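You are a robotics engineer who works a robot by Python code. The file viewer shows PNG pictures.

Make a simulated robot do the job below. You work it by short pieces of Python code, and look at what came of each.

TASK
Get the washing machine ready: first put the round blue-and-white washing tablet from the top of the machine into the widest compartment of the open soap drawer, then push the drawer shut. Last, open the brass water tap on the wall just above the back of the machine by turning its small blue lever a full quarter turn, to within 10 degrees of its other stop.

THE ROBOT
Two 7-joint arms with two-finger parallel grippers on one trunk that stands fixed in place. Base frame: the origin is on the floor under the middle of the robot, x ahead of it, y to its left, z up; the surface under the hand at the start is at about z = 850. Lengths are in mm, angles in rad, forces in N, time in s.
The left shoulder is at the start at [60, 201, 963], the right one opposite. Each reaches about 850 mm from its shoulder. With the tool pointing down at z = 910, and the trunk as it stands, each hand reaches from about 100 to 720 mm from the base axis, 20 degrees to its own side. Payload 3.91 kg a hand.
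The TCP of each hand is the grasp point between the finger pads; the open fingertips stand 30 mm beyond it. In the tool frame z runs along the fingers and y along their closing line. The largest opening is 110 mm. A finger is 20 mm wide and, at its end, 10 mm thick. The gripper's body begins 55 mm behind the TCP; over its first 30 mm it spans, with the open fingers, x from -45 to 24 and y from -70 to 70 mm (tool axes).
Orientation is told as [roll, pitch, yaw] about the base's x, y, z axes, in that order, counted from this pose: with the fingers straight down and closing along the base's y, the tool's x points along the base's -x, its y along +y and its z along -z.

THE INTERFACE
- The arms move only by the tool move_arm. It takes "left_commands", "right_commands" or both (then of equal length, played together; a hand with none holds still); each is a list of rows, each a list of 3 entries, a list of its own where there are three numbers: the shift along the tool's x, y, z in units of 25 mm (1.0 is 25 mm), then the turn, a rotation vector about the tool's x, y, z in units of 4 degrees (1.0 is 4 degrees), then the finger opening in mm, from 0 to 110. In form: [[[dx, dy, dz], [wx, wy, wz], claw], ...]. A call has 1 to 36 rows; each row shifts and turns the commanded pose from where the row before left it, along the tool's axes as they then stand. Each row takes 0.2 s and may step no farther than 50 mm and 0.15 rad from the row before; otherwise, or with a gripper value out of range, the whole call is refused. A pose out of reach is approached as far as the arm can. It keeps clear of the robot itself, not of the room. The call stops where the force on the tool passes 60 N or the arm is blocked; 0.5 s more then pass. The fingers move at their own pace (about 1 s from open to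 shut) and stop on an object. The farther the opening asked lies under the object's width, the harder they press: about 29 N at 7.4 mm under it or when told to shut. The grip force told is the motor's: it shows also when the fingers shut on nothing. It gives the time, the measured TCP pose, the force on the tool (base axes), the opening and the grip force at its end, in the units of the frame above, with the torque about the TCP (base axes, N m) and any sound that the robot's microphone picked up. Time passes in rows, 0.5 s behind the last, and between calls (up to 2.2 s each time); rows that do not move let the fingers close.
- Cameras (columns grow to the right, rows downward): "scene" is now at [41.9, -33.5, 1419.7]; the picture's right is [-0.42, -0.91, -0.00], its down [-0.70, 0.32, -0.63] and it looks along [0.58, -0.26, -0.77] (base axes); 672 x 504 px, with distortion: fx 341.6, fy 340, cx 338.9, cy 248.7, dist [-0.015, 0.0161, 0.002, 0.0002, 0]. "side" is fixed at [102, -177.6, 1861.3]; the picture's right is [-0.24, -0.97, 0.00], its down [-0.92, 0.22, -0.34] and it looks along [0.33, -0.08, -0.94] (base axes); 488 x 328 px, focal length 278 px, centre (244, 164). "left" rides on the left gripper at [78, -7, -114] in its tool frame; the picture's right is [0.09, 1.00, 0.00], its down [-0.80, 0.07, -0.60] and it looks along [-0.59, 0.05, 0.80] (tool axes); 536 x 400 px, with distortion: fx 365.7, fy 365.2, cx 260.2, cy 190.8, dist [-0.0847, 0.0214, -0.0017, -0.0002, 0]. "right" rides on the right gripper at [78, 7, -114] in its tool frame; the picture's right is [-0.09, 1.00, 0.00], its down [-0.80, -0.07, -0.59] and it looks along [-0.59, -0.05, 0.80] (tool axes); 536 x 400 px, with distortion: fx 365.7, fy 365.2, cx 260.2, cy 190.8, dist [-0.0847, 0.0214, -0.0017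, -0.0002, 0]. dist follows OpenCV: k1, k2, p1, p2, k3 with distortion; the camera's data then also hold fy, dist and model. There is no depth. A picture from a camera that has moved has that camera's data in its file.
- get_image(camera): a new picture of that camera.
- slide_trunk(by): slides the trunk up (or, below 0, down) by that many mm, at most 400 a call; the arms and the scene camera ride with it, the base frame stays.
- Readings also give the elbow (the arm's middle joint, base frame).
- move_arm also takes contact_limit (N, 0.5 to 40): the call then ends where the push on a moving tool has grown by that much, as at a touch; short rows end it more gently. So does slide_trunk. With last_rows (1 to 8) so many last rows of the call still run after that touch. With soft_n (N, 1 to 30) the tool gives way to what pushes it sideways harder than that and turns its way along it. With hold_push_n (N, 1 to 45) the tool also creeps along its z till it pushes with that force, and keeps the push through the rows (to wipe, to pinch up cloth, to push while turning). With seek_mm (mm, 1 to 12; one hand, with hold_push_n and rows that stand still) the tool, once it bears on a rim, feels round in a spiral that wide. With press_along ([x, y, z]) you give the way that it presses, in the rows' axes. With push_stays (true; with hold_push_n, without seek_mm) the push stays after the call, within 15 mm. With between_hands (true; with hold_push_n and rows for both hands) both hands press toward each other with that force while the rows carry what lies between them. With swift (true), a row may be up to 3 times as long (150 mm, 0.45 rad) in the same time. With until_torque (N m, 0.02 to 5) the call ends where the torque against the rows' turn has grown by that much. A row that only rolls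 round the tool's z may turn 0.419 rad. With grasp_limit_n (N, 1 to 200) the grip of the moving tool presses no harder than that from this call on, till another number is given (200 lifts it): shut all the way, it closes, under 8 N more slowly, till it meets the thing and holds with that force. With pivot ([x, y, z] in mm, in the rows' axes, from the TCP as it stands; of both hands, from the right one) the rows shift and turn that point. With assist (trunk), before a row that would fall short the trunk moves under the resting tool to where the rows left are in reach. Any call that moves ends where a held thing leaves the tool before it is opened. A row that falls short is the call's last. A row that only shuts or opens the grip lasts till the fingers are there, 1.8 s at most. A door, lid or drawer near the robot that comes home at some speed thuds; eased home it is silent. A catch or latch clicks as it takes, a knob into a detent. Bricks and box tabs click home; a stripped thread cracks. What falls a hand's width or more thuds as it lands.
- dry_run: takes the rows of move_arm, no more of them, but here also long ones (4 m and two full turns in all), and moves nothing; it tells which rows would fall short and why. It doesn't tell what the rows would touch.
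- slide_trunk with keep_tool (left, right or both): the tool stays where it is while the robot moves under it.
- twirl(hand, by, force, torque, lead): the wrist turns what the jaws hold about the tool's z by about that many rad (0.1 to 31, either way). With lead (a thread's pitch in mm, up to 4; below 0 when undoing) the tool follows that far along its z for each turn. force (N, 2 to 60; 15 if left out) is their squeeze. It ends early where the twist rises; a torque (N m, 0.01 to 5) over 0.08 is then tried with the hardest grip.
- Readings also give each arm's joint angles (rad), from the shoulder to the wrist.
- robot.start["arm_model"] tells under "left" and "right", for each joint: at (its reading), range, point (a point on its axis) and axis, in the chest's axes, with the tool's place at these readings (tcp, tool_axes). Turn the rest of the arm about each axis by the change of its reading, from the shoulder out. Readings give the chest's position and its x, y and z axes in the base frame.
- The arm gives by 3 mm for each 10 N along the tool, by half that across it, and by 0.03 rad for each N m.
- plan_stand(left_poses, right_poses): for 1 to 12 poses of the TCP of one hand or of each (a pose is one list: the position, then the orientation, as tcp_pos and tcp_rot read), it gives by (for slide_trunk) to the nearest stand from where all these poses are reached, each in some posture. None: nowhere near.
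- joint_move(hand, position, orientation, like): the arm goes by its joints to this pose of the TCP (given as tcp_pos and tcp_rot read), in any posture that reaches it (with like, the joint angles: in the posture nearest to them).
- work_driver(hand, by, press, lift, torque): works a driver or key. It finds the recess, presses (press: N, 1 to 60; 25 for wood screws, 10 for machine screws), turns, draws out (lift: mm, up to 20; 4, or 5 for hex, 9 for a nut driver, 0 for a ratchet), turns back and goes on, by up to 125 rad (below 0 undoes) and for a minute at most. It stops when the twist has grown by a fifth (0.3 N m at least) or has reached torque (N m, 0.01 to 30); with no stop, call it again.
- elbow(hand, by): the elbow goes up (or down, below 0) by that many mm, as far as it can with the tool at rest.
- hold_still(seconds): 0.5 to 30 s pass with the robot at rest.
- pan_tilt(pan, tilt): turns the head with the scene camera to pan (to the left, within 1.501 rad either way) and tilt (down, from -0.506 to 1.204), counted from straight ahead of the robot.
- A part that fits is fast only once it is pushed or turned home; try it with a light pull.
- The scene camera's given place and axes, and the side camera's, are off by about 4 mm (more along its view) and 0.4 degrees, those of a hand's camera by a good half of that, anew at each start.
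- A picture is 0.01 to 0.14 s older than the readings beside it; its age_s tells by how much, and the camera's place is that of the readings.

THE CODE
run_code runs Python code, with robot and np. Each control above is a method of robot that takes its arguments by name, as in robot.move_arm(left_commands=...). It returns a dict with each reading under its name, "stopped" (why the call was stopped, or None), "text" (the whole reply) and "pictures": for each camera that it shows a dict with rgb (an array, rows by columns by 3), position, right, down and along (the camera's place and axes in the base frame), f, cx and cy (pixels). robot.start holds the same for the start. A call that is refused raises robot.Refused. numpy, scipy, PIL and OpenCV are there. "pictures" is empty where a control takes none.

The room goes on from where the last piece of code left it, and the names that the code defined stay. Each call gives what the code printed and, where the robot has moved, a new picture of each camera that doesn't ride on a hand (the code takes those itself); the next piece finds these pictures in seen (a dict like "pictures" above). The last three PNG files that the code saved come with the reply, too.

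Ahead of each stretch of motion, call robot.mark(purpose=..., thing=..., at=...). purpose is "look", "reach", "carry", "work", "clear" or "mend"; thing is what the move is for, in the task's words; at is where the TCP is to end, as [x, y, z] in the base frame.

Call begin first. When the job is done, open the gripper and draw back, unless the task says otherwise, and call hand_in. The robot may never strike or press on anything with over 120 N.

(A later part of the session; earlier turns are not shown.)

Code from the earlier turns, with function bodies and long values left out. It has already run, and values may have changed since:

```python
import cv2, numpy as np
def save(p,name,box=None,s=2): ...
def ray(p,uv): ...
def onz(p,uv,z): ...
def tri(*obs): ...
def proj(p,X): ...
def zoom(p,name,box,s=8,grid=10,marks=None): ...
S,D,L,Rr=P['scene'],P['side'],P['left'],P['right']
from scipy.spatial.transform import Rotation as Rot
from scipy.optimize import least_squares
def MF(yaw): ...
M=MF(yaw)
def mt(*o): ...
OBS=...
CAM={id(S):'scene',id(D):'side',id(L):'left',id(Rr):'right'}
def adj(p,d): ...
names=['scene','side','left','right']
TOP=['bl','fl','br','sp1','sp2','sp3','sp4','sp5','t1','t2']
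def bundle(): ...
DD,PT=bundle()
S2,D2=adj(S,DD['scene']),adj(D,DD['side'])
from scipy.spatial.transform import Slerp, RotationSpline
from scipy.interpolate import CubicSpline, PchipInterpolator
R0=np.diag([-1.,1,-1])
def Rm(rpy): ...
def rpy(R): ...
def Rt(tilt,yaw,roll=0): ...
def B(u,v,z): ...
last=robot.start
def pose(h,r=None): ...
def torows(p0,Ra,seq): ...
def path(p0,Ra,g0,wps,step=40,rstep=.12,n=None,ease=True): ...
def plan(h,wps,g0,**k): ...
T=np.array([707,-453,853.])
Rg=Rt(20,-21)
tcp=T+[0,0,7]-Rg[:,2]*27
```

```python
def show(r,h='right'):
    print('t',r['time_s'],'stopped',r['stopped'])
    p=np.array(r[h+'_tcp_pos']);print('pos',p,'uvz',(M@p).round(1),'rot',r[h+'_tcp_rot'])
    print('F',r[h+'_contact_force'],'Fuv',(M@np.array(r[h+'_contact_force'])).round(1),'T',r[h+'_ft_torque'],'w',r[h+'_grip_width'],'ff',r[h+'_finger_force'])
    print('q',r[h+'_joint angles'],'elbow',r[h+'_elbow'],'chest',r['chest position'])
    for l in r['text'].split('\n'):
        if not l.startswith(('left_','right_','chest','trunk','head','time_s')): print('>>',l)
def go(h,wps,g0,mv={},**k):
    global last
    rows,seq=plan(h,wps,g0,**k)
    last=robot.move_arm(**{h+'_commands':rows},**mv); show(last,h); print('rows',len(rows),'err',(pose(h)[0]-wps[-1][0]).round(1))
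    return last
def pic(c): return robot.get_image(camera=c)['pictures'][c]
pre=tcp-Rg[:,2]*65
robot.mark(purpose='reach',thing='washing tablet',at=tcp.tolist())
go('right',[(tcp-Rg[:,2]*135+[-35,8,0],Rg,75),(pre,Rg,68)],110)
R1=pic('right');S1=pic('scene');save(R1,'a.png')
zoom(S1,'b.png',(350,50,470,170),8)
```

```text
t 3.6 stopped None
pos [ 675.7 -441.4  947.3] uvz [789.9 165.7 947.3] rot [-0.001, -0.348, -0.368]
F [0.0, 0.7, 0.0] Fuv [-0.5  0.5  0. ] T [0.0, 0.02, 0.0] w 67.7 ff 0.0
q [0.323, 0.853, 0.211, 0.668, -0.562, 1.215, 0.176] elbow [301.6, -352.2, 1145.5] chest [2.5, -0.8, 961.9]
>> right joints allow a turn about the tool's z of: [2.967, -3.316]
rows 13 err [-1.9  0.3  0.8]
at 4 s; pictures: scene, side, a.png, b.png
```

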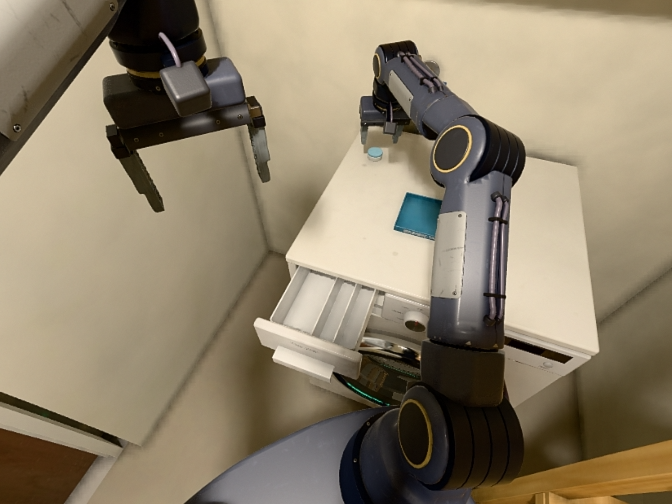

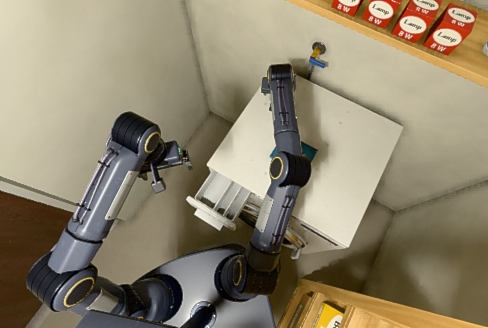

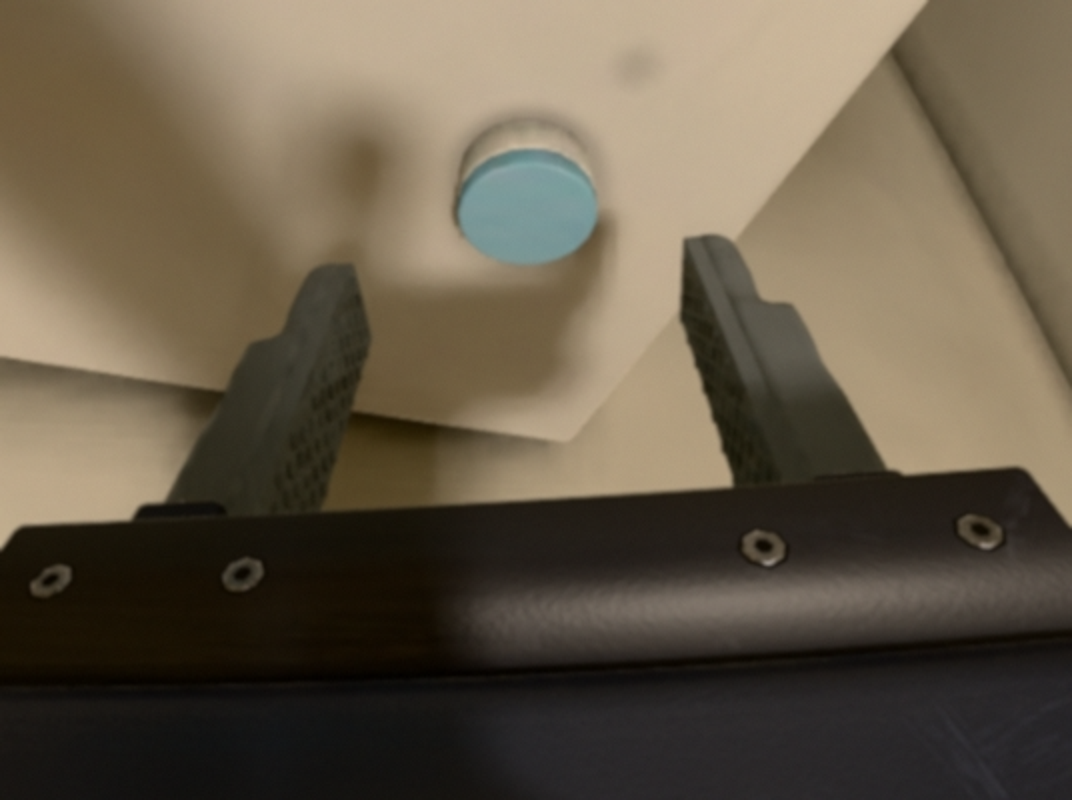

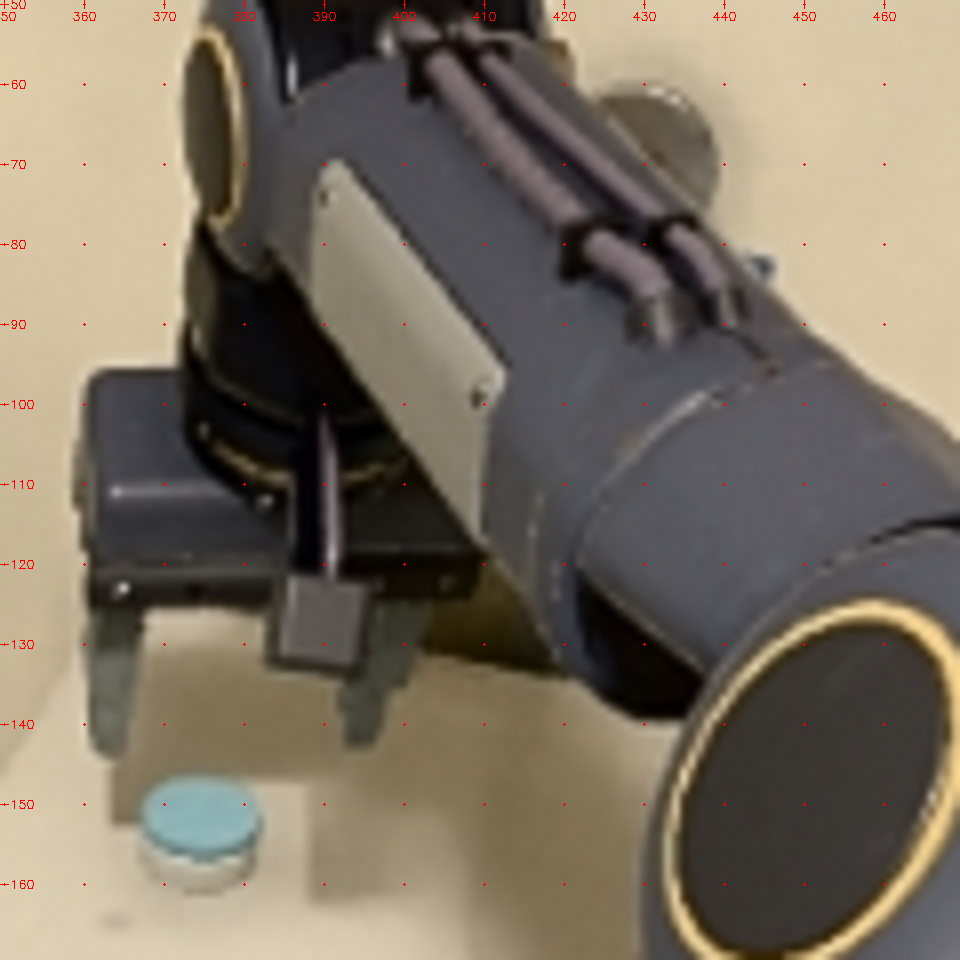

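```python
CAM[id(R1)]='right'
OBS['tablet'].append((R1,(264,106)))
OBS['sp3'].append((R1,(318,33)))
OBS['bl'].append((R1,(283.5,221)))
DD,PT=bundle()
R1a=adj(R1,DD['right'])
p,R=pose('right')
tips=[p+R@np.array([x,y,30]) for x in(-10,10) for y in (-33.85,33.85)]
c=PT['tablet']; a=np.linspace(0,2*np.pi,24)
circ=np.r_[c+np.c_[20*np.cos(a),20*np.sin(a),0*a],c+np.c_[20*np.cos(a),20*np.sin(a),0*a-18]]
zoom(R1,'a.png',(130,20,410,200),4,marks=proj(R1a,np.r_[tips,circ]))
```

```text
cost 8.660553334749956 top 855.3218313474582
scene [ 3.36  1.47  4.18 -0.17  0.42  0.06]
side [-0.24  0.46 -2.37 -0.04  0.03  0.22]
left [-0.06  1.31  0.55 -0.12 -0.01  0.05]
right [ 0.67 -1.   -1.51  0.07  0.04 -0.1 ]
tablet [ 706.5 -454.   873.4] [820.6 178.6 873.4]
bl [ 867.3 -507.9  855.2] [972.4 254.1 855.2]
fl [ 483.  -121.7  855. ] [427.6 255.5 855. ]
br [ 449.4 -925.1  855.3] [ 971.9 -336.4  855.3]
rose [ 766.6 -627.8 1030.3] [ 986.    98.1 1030.3]
leverL [ 732.5 -581.6 1023. ] [ 929.2  106.7 1023. ]
sp1 [ 394.1 -332.1  855.4] [513.5  43.8 855.4]
sp2 [ 459.3 -293.3  855.5] [532.1 117.4 855.5]
sp3 [ 688.2 -413.3  855.2] [778.9 194.4 855.2]
sp4 [ 362.5 -526.9  855.3] [ 628.9 -116.2  855.3]
sp5 [ 448.  -600.7  855.3] [ 741.5 -107.9  855.3]
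t1 [ 455.4 -363.8  855.5] [579.2  64.8 855.5]
t2 [ 350.  -469.1  855.4] [579.2 -84.2 855.4]
t3 [ 537.4 -447.4  868.7] [696.4  63.7 868.7]
t4 [ 434.5 -554.   866.3] [699.  -84.5 866.3]
trayfl [374.2 -50.2 824.1] [300.1 229.1 824.1]
at 4 s; pictures: a.png
```

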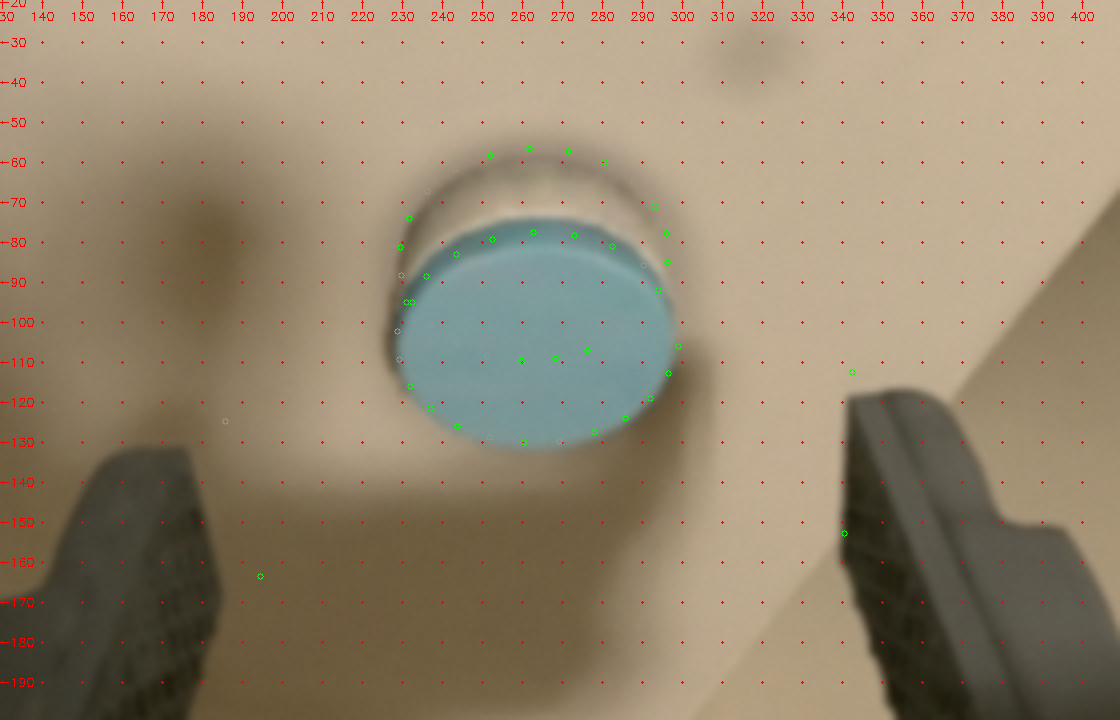

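```python
tcp=np.array([706,-452.5,864.])-Rg[:,2]*25.5
print(tcp)
robot.mark(purpose='reach',thing='washing tablet',at=tcp.tolist())
go('right',[(tcp,Rg,60)],68,step=25)
R2=pic('right');save(R2,'a.png')
```

```text
[ 697.85776556 -449.37448903  887.96216183]
t 5.1 stopped None
pos [ 698.  -450.6  888.1] uvz [812.2 174.9 888.1] rot [0.001, -0.354, -0.369]
F [0.2, 0.2, -0.6] Fuv [ 0.   0.3 -0.6] T [0.0, 0.0, 0.01] w 61.1 ff 0.0
q [0.358, 0.99, 0.25, 0.581, -0.607, 1.157, 0.169] elbow [327.9, -357.5, 1104.6] chest [2.6, -0.9, 961.5]
>> right joints allow a turn about the tool's z of: [2.967, -3.142]
rows 5 err [ 0.1 -1.2  0.1]
at 5 s; pictures: scene, side, a.png
```

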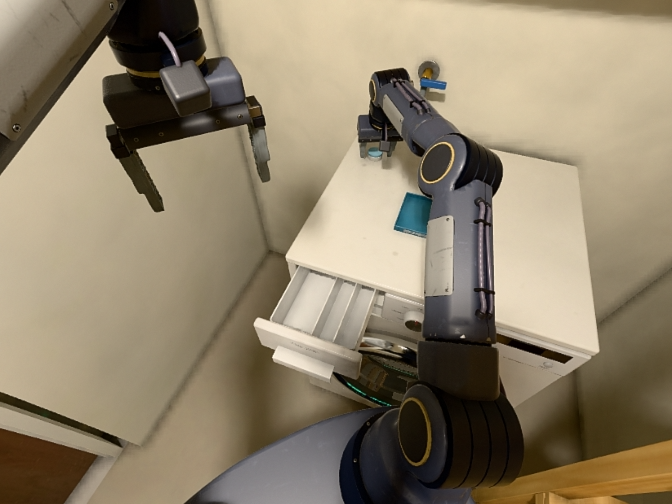

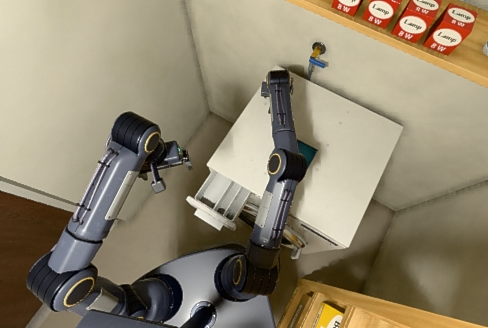

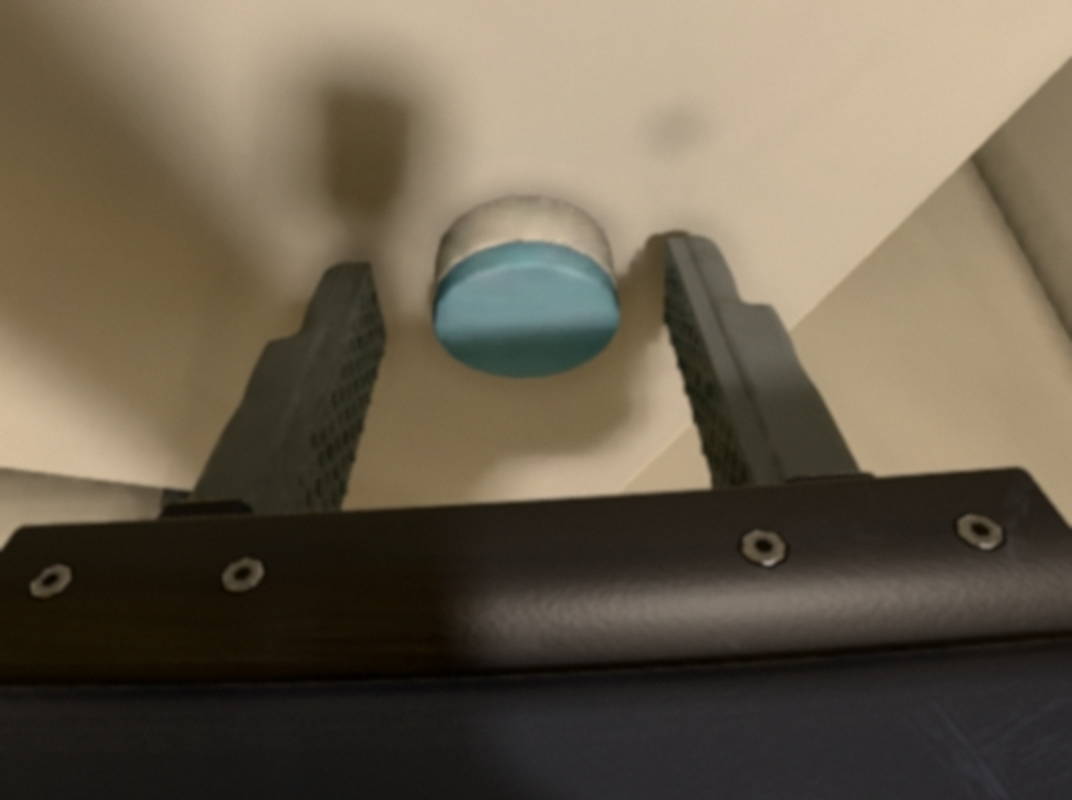

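```python
last=robot.move_arm(right_commands=[[[0,0,0],[0,0,0],0]],grasp_limit_n=12);show(last)
R3=pic('right');save(R3,'a.png')
S3=pic('scene')
S3['rgb']=np.mean([pic('scene')['rgb'] for i in range(6)],0).astype(np.uint8)
zoom(S3,'b.png',(400,50,470,120),14)
CAM[id(R2)]='right'
OBS['tablet'].append((R2,(263.5,161)))
OBS['sp3'].append((R2,(337.5,64.5)))
DD,PT=bundle()
```

```text
t 7.2 stopped None
pos [ 697.6 -450.6  888. ] uvz [811.9 174.7 888. ] rot [0.003, -0.344, -0.37]
F [-0.1, 0.0, 0.0] Fuv [-0.1 -0.1  0. ] T [0.0, 0.02, -0.02] w 39.0 ff 11.6
q [0.358, 0.995, 0.251, 0.571, -0.604, 1.169, 0.164] elbow [325.1, -355.9, 1100.9] chest [2.6, -0.9, 961.5]
>> right joints allow a turn about the tool's z of: [2.967, -3.142]
cost 14.984753215541685 top 853.1927170057882
scene [ 3.07  2.34  3.25 -0.19  0.41  0.1 ]
side [-0.38  0.78 -3.48 -0.04  0.03  0.26]
left [ 0.49  1.14  0.78 -0.11  0.03  0.07]
right [-0.28 -0.4  -1.13  0.24  0.11 -0.02]
tablet [ 708.1 -454.9  871.5] [822.4 179.  871.5]
bl [ 869.5 -509.3  853.2] [975.  254.7 853.2]
fl [ 483.5 -120.9  853. ] [427.4 256.4 853. ]
br [ 449.3 -926.9  853.2] [ 973.1 -337.8  853.2]
rose [ 767.6 -629.  1028.9] [ 987.5   98.  1028.9]
leverL [ 733.4 -582.6 1021.5] [ 930.6  106.7 1021.5]
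sp1 [ 394.2 -332.1  853.3] [513.5  43.9 853.3]
sp2 [ 459.7 -293.2  853.5] [532.3 117.7 853.5]
sp3 [ 689.3 -413.6  852.7] [779.9 195.  852.7]
sp4 [ 362.4 -527.6  853.2] [ 629.3 -116.8  853.2]
sp5 [ 448.  -601.5  853.2] [ 742.1 -108.6  853.2]
t1 [ 455.7 -363.9  853.4] [579.6  64.9 853.4]
t2 [ 349.9 -469.6  853.3] [579.5 -84.7 853.3]
t3 [ 537.7 -447.8  866.8] [696.9  63.5 866.8]
t4 [ 434.4 -554.7  864.4] [699.4 -85.  864.4]
trayfl [374.3 -49.3 822.1] [299.5 229.9 822.1]
at 7 s; pictures: scene, side, a.png, b.png
```

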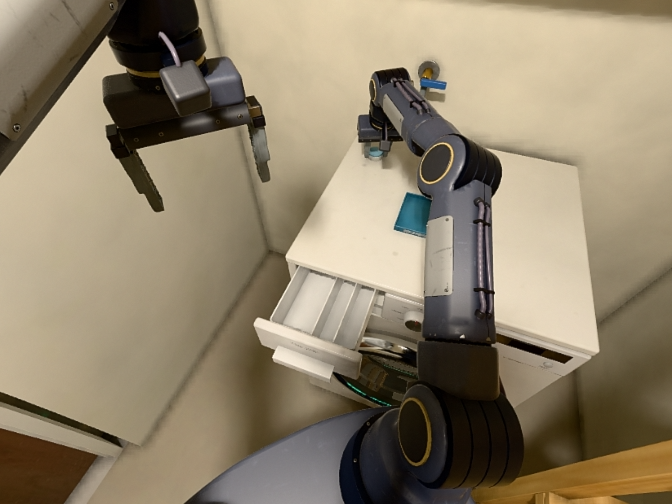

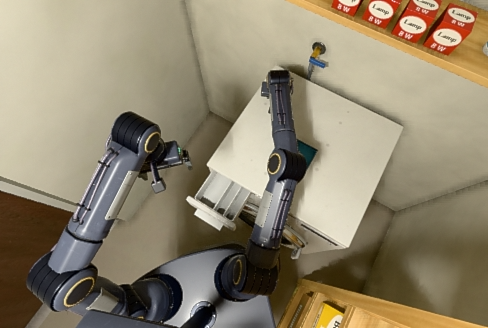

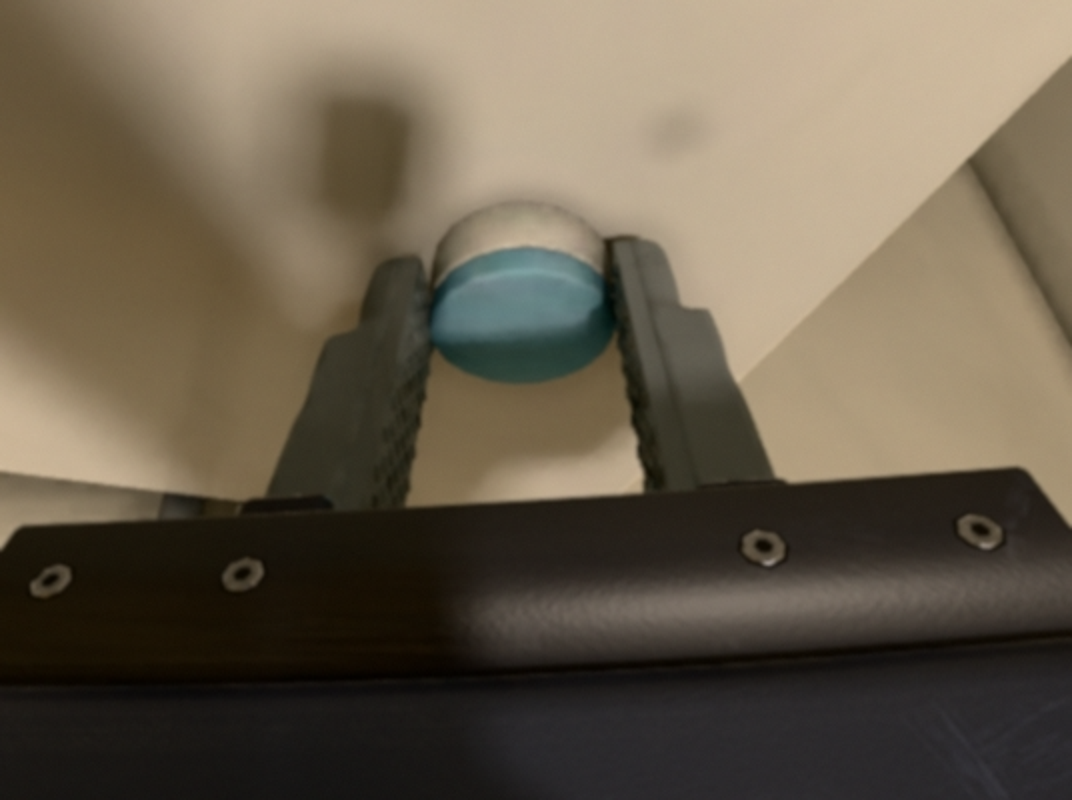

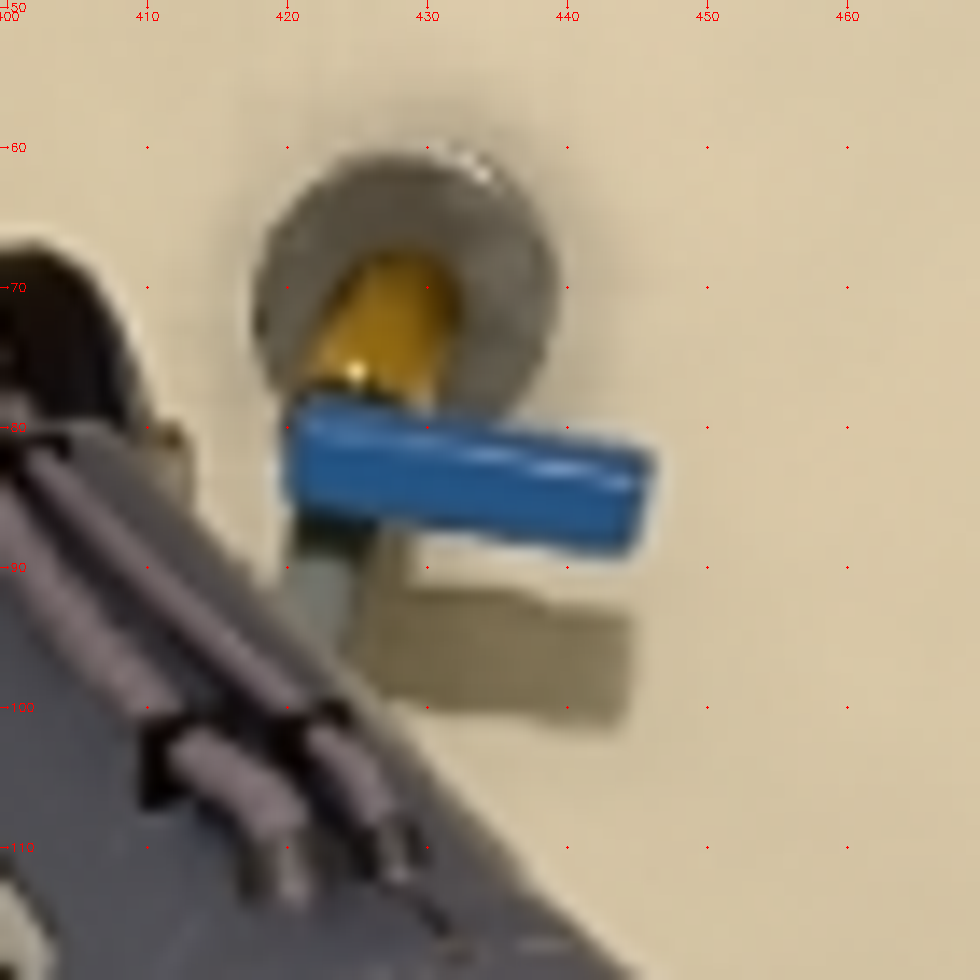

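```python
p,R=pose('right')
def intool(pic_,uv,axis,val):
    o,v=ray(pic_,uv);o=R.T@(o-p);v=R.T@v
    return (o+v*(val-o[axis])/v[axis]).round(1)
print('rail',intool(R3,(10,263),2,-55),intool(R3,(511,233),2,-55))
print('finger',[intool(R3,q,0,10) for q in [(306,119),(329,121),(340,153),(354,155),(363,182),(386,238),(163,169),(135,247)]])
Rd=Rt(18,42)
off=Rd@R.T@(np.array([707,-454,852.5])-p)   # tablet bottom from TCP
td=B(358,190,765)-off
print(off,td,M@td)
hov=td+[0,0,100]
wps=[(p+B(-22,0,42),Rg,0),(B(600,178,935),Rt(19,5),0),(hov+B(35,0,22),Rt(18,38),0),(hov,Rd,0)]
rows,seq=plan('right',wps,0)
print(len(rows),robot.dry_run(right_commands=rows)['text'])
print([(M@s[0]).round().tolist() for s in seq])
```

```text
rail [ 15.6 -62.6 -55. ] [ 15.1  57.6 -55. ]
finger [array([10. , 17.9, 22.2]), array([10. , 26.7, 18.8]), array([10. , 26.6, -6.1]), array([10. , 31. , -8.1]), array([ 10. ,  30.5, -23.9]), array([ 10. ,  30.8, -48.4]), array([ 10. , -34.9,  -7.8]), array([ 10. , -34.4, -45.8])]
[  6.55664428   6.06362444 -35.78285727] [ 380.93787181 -124.85756368  800.78285727] [357.65138233 181.0761224  800.78285727]
15 every row is in reach
[[805.0, 175.0, 907.0], [790.0, 175.0, 930.0], [763.0, 175.0, 932.0], [728.0, 175.0, 933.0], [688.0, 176.0, 934.0], [647.0, 177.0, 935.0], [607.0, 178.0, 935.0], [570.0, 179.0, 935.0], [533.0, 179.0, 934.0], [495.0, 180.0, 932.0], [458.0, 181.0, 930.0], [422.0, 181.0, 926.0], [388.0, 181.0, 922.0], [367.0, 181.0, 908.0], [358.0, 181.0, 901.0]]
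at 7 s; pictures: scene, side
```

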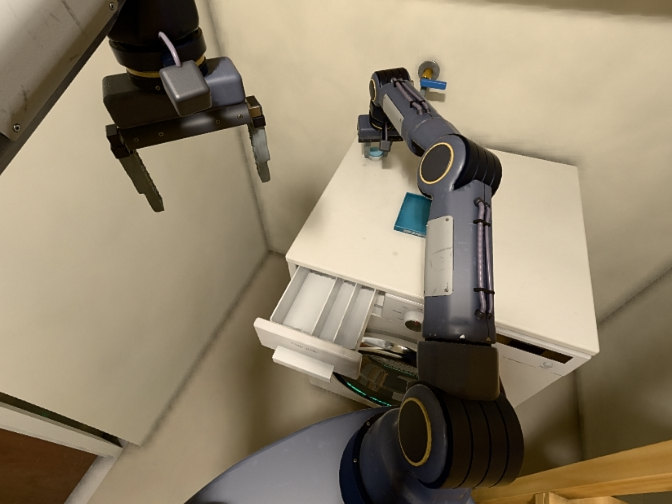

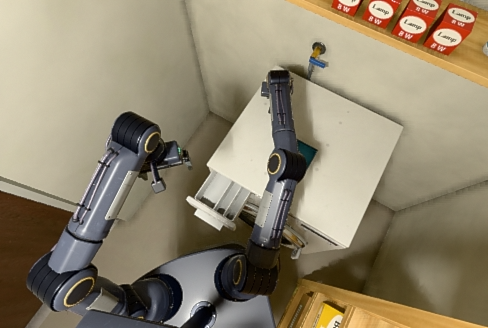

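```python
robot.mark(purpose='carry',thing='washing tablet',at=td.tolist())
go('right',wps,0)
R4=pic('right');L4=pic('left');save(R4,'a.png');save(L4,'b.png')
```

```text
t 11.3 stopped None
pos [ 379.6 -125.8  898.7] uvz [357.4 179.5 898.7] rot [-0.004, -0.314, 0.736]
F [-0.1, -0.4, 0.2] Fuv [ 0.2 -0.4  0.2] T [-0.01, 0.02, 0.02] w 39.0 ff 10.9
q [0.278, 0.218, 0.616, 2.176, -0.543, 0.672, -0.051] elbow [130.2, -334.4, 1269.3] chest [1.5, 0.9, 962.4]
>> right joints allow a turn about the tool's z of: [3.316, -3.491]
rows 15 err [-1.3 -0.9 -2.1]
at 11 s; pictures: scene, side, a.png, b.png
```

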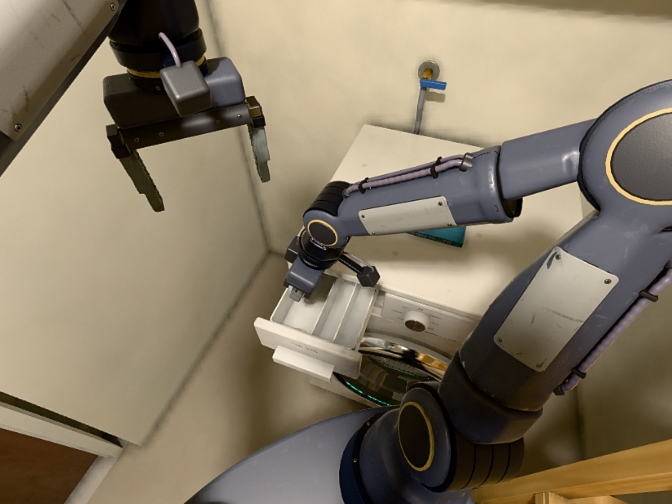

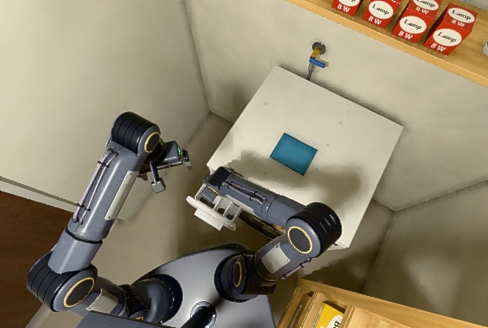

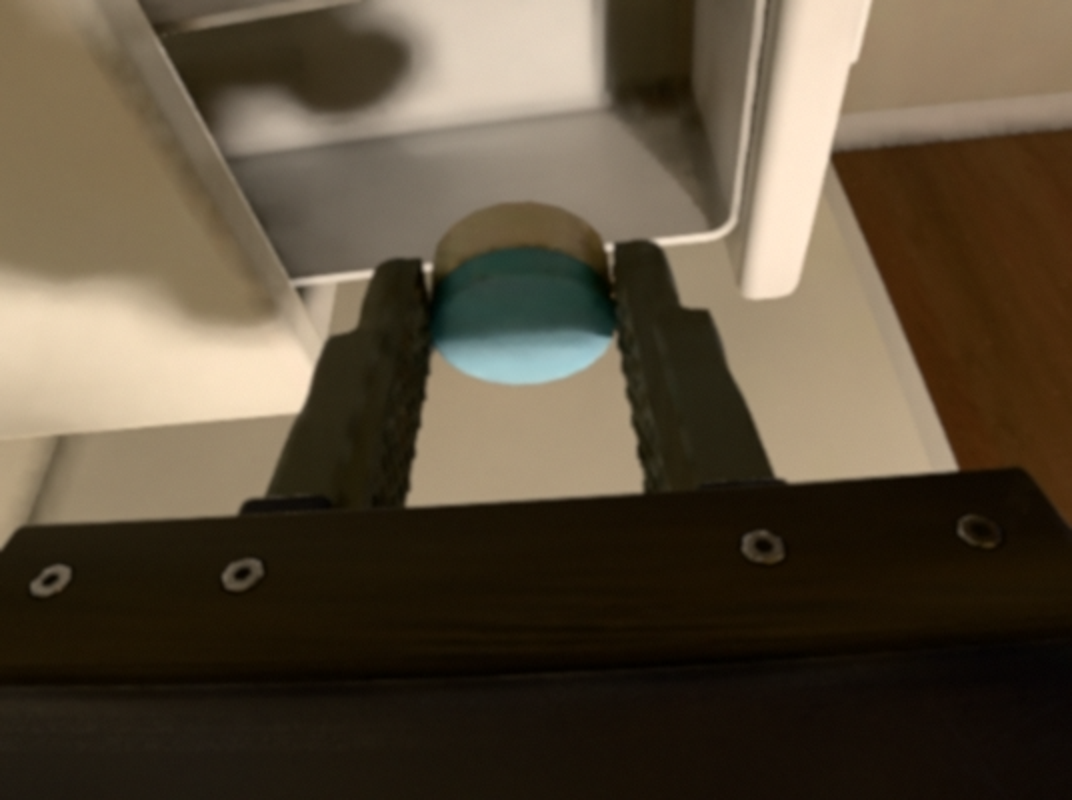

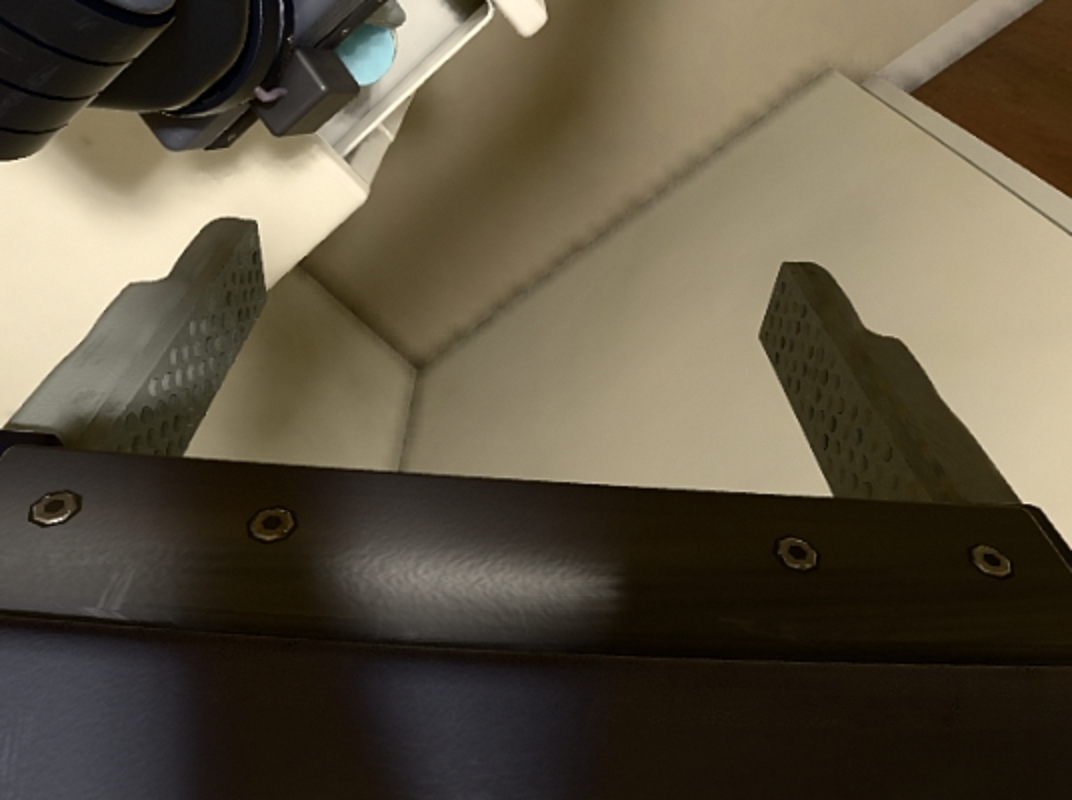

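```python
R4a=adj(R4,DD['right']);La=adj(L,DD['left']);Sa=adj(S,DD['scene']);Da=adj(D,DD['side'])
def onuv(p,uv,axis,val):
    o,v=ray(p,uv);o=M@o;v=M@v
    return (o+v*(val-o[axis])/v[axis]).round(1)
print('corner',mt((R4a,(366,115)),(La,(246,5)),(Sa,(270,319))))
print('panel',mt((R4a,(373,149)),(La,(263,18)),(Sa,(258,316.5))),mt((R4a,(398,146)),(La,(274,9)),(Sa,(253.3,323))))
print('wall top',[onuv(R4a,q,2,823) for q in [(146,141),(355,119),(90,13),(170,0),(374,60),(381,0)]])
print('floor',[onuv(R4a,q,1,227.5) for q in [(114,79),(303,54)]])
print('floor L',[onuv(La,q,2,765) for q in [(165,72),(230,10)]])
print('top edge',[onuv(R4a,q,2,853) for q in [(50,0),(157,178)]])
```

```text
corner (array([299.5, 230.2, 818.8]), [np.float64(1.8), np.float64(0.7), np.float64(1.7)])
panel (array([293.4, 253. , 825.9]), [np.float64(0.6), np.float64(0.3), np.float64(0.7)]) (array([277.5, 253.7, 825.9]), [np.float64(1.4), np.float64(0.5), np.float64(1.7)])
wall top [array([436. , 225.4, 823. ]), array([306.2, 226.6, 823. ]), array([430. , 141.2, 823. ]), array([392.2, 141.6, 823. ]), array([299.3, 186.2, 823. ]), array([299.5, 154.6, 823. ])]
floor [array([476. , 227.5, 748.9]), array([330.5, 227.5, 749.7])]
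floor L [array([456.6, 227. , 765. ]), array([327.4, 226.4, 765. ])]
top edge [array([426.3, 120.6, 853. ]), array([424.6, 226.7, 853. ])]
at 11 s; pictures: none, as the robot has not moved
```

```python
Rd=Rt(19,43)
robot.mark(purpose='carry',thing='washing tablet',at=B(352,181,788).tolist())
go('right',[(B(352,181,803),Rd,0)],0,step=32)
if not last['stopped'] and np.linalg.norm(last['right_contact_force'])<3:
    go('right',[(B(352,181,782),Rd,0)],0,step=2.5,ease=False,mv=dict(contact_limit=2.5))
R5=pic('right');L5=pic('left');save(R5,'a.png');save(L5,'b.png',(60,0,330,150),4)
```

```text
t 13.0 stopped None
pos [ 377.  -122.3  802.5] uvz [353.1 180.1 802.5] rot [-0.003, -0.334, 0.753]
F [-0.4, -0.5, 0.0] Fuv [ 0.1 -0.6  0. ] T [0.01, -0.02, -0.01] w 39.0 ff 11.4
q [0.096, 0.459, 0.305, 2.286, -1.014, 0.342, 0.321] elbow [208.8, -319.4, 1240.3] chest [1.5, 0.9, 962.4]
>> right joints allow a turn about the tool's z of: [4.712, -3.491]
rows 6 err [ 0.1 -1.4 -0.5]
t 15.3 stopped None
pos [ 376.1 -119.5  782.2] uvz [350.4 181.4 782.2] rot [-0.003, -0.334, 0.753]
F [-0.2, -0.8, 0.6] Fuv [ 0.4 -0.7  0.6] T [0.02, 0.0, 0.01] w 39.0 ff 11.2
q [0.005, 0.518, 0.175, 2.295, -1.164, 0.258, 0.464] elbow [226.9, -303.3, 1240.2] chest [1.6, 0.9, 962.4]
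>> right joints allow a turn about the tool's z of: [4.887, -3.665]
rows 9 err [-0.8  1.4  0.2]
at 15 s; pictures: scene, side, a.png, b.png
```

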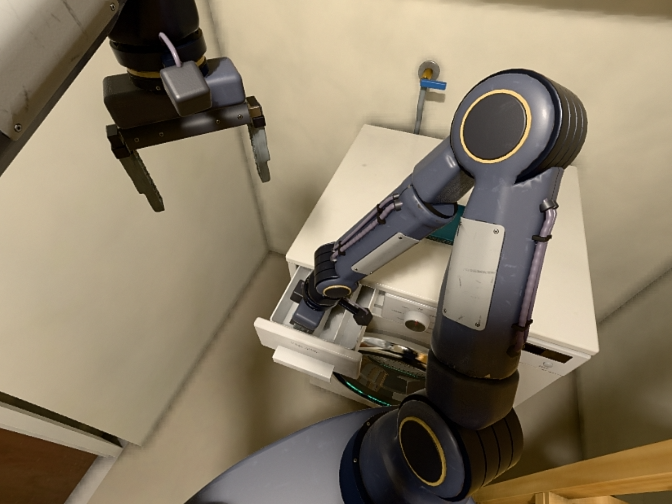

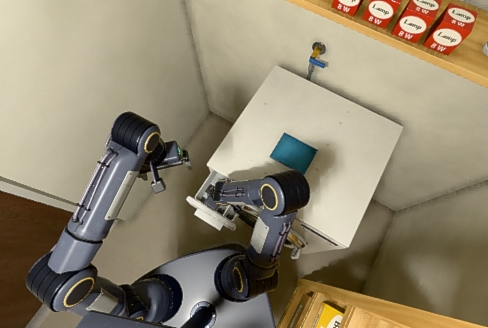

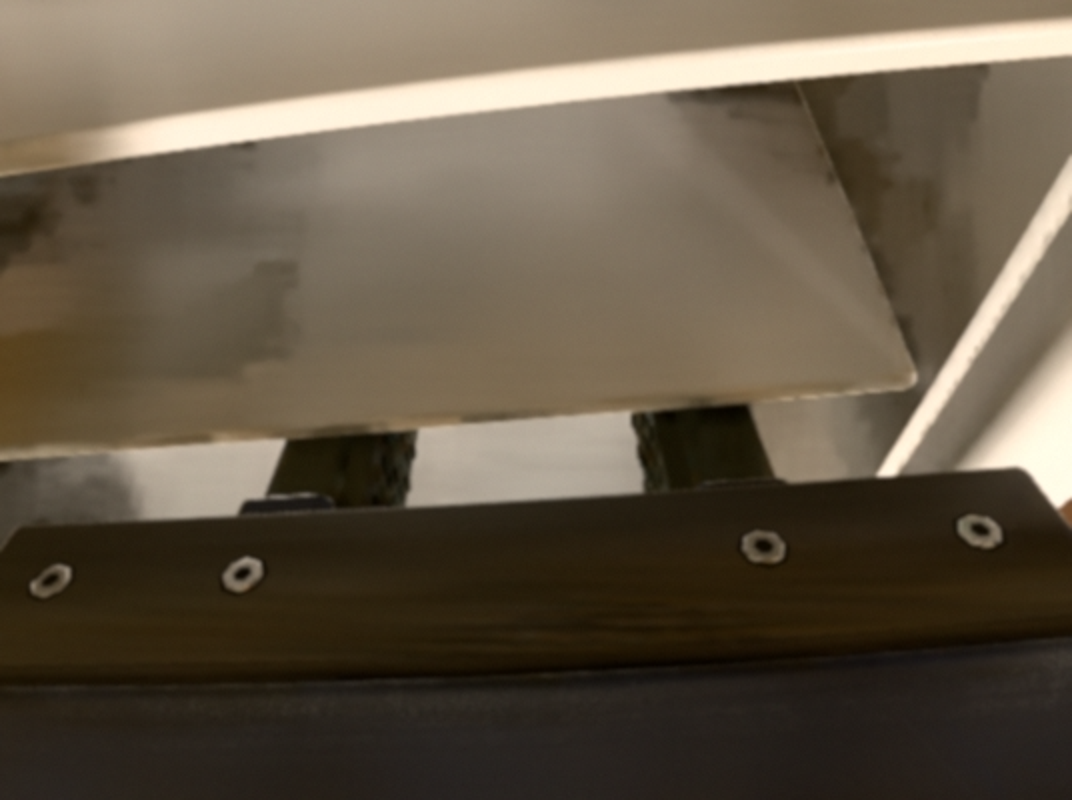

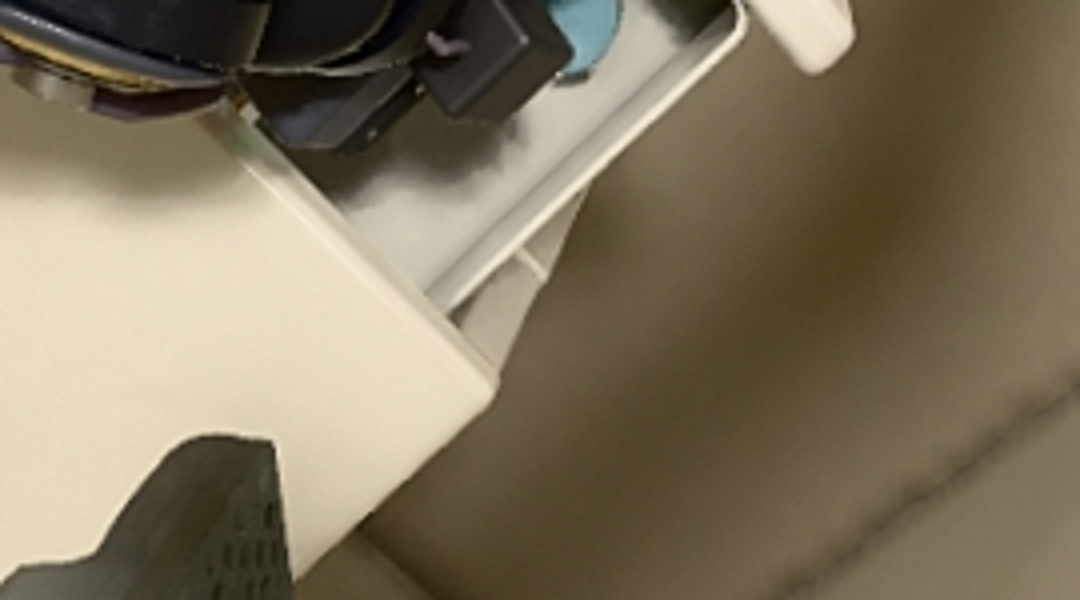

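```python
p,R=pose('right')
go('right',[(p+[0,0,-4.5],R,0)],0,step=1.5,n=3,ease=False,mv=dict(contact_limit=2))
L5=pic('left');save(L5,'b.png',(60,0,330,150),4)
```

```text
t 16.3 stopped stopped in row 3 (right hand): the force on the tool changed by as much as was asked; the commanded pose now lies on the row's line, as far along as the tool got
pos [ 374.5 -120.1  781.8] uvz [349.7 179.9 781.8] rot [-0.003, -0.334, 0.753]
F [-0.4, -0.4, 0.2] Fuv [-0.  -0.6  0.2] T [0.0, -0.01, 0.02] w 39.0 ff 11.5
q [0.0, 0.52, 0.166, 2.297, -1.171, 0.251, 0.473] elbow [227.7, -301.1, 1239.7] chest [1.6, 1.0, 962.3]
>> right joints allow a turn about the tool's z of: [4.887, -3.665]
>> stopped in row 3 (right hand): the force on the tool changed by as much as was asked; the commanded pose now lies on the row's line, as far along as the tool got
rows 3 err [-1.6 -0.6  4.1]
at 16 s; pictures: scene, side, b.png
```

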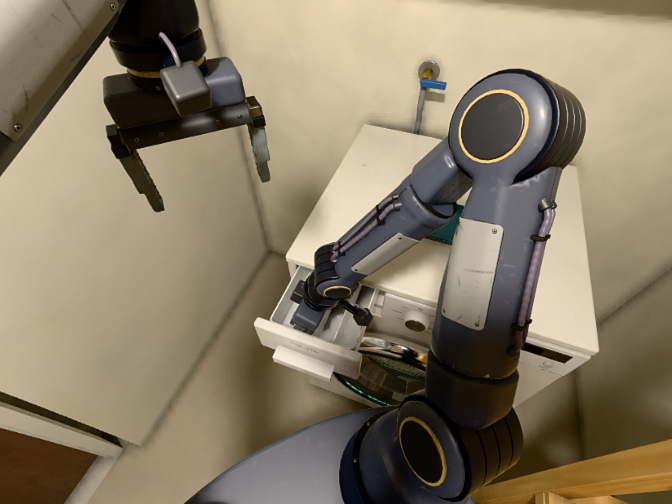

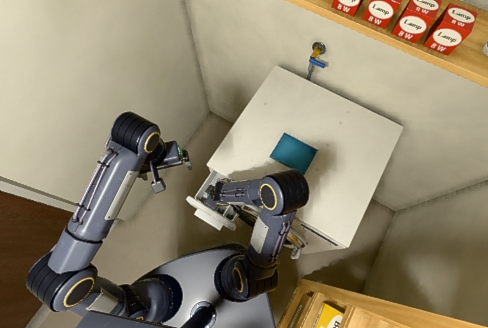

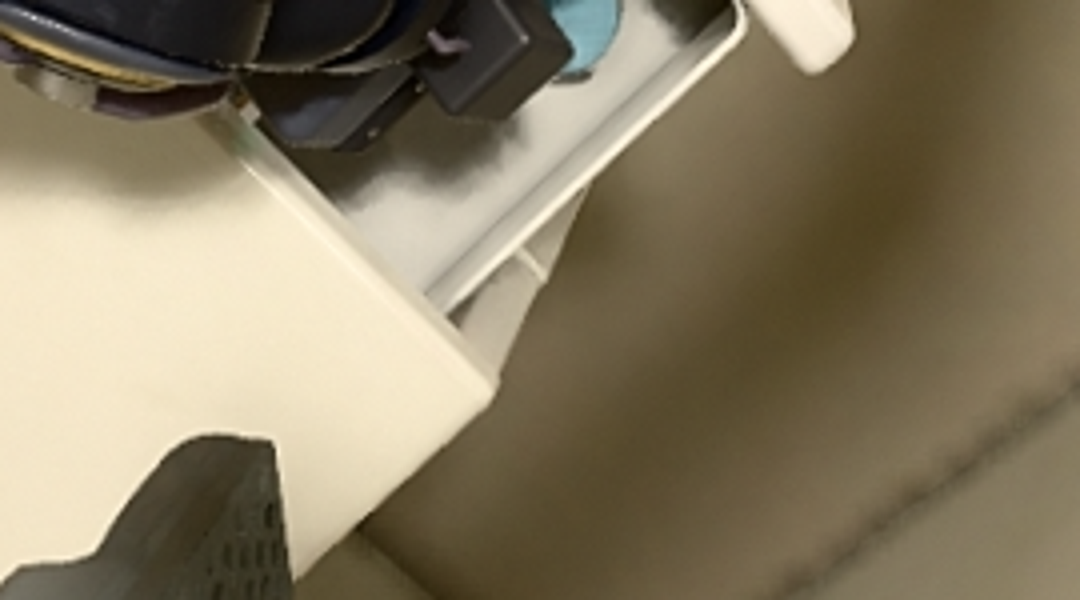

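```python
U=B(1,0,0);V=B(0,1,0)
def lean(R,deg): return Rot.from_rotvec(-V*np.radians(deg)).as_matrix()@R
p,R=pose('right')
for nm,Rp in [('a',lean(Rt(12,45),6)),('b',lean(Rt(0,45),8)),('c',lean(Rt(0,0),8)),('d',Rt(8,-45))]:
    wps=[(p+[0,0,85],R,54),(B(310,168,888),Rp,30),(B(250,152,868),Rp,0),(B(250,152,826),Rp,0),(B(400,152,826),Rp,0)]
    rows,seq=plan('right',wps,54)
    print(nm,(M@Rp[:,2]).round(2),len(rows),robot.dry_run(right_commands=rows)['text'])
```

```text
a [ 0.1   0.21 -0.97] 13 every row is in reach
b [ 0.14  0.   -0.99] 15 every row is in reach
c [ 0.14  0.   -0.99] 19 every row is in reach
d [ 0.14 -0.   -0.99] 25 every row is in reach
at 16 s; pictures: scene, side
```

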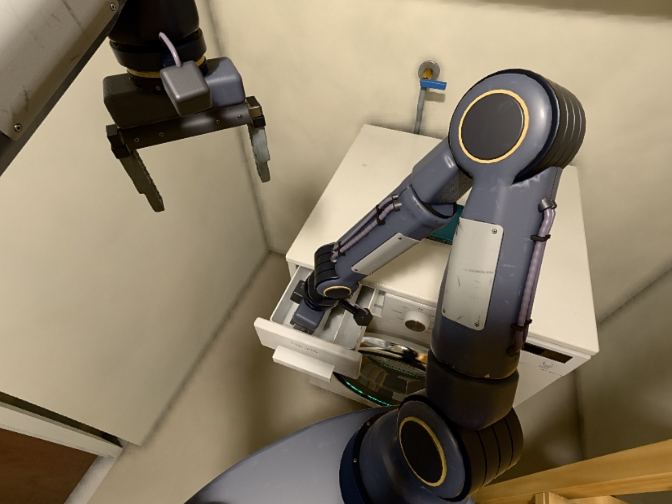

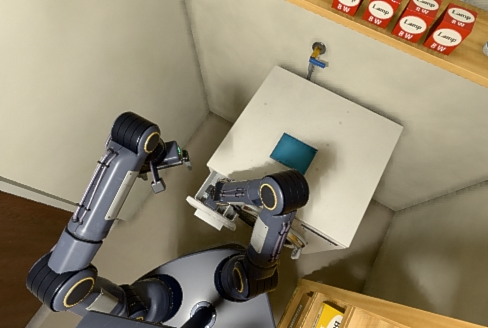

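```python
p,R=pose('right')
up=p+B(-4,-6,92)
robot.mark(purpose='clear',thing='washing tablet',at=up.tolist())
rows,seq=plan('right',[(up,Rt(16,44),54)],54)
last=robot.move_arm(right_commands=[[[0,0,0],[0,0,0],54]]+rows);show(last)
R6=pic('right');L6=pic('left');save(R6,'a.png');save(L6,'b.png',(60,0,330,150),4)
```

```text
t 18.3 stopped None
pos [ 369.9 -121.4  872.3] uvz [347.4 175.7 872.3] rot [0.006, -0.275, 0.76]
F [0.1, -0.1, -1.3] Fuv [ 0.1 -0.  -1.3] T [-0.03, -0.02, 0.01] w 53.7 ff 0.1
q [0.216, 0.283, 0.557, 2.213, -0.616, 0.635, 0.009] elbow [151.4, -331.6, 1260.6] chest [1.5, 0.9, 962.4]
>> right joints allow a turn about the tool's z of: [4.538, -3.491]
at 18 s; pictures: scene, side, a.png, b.png
```

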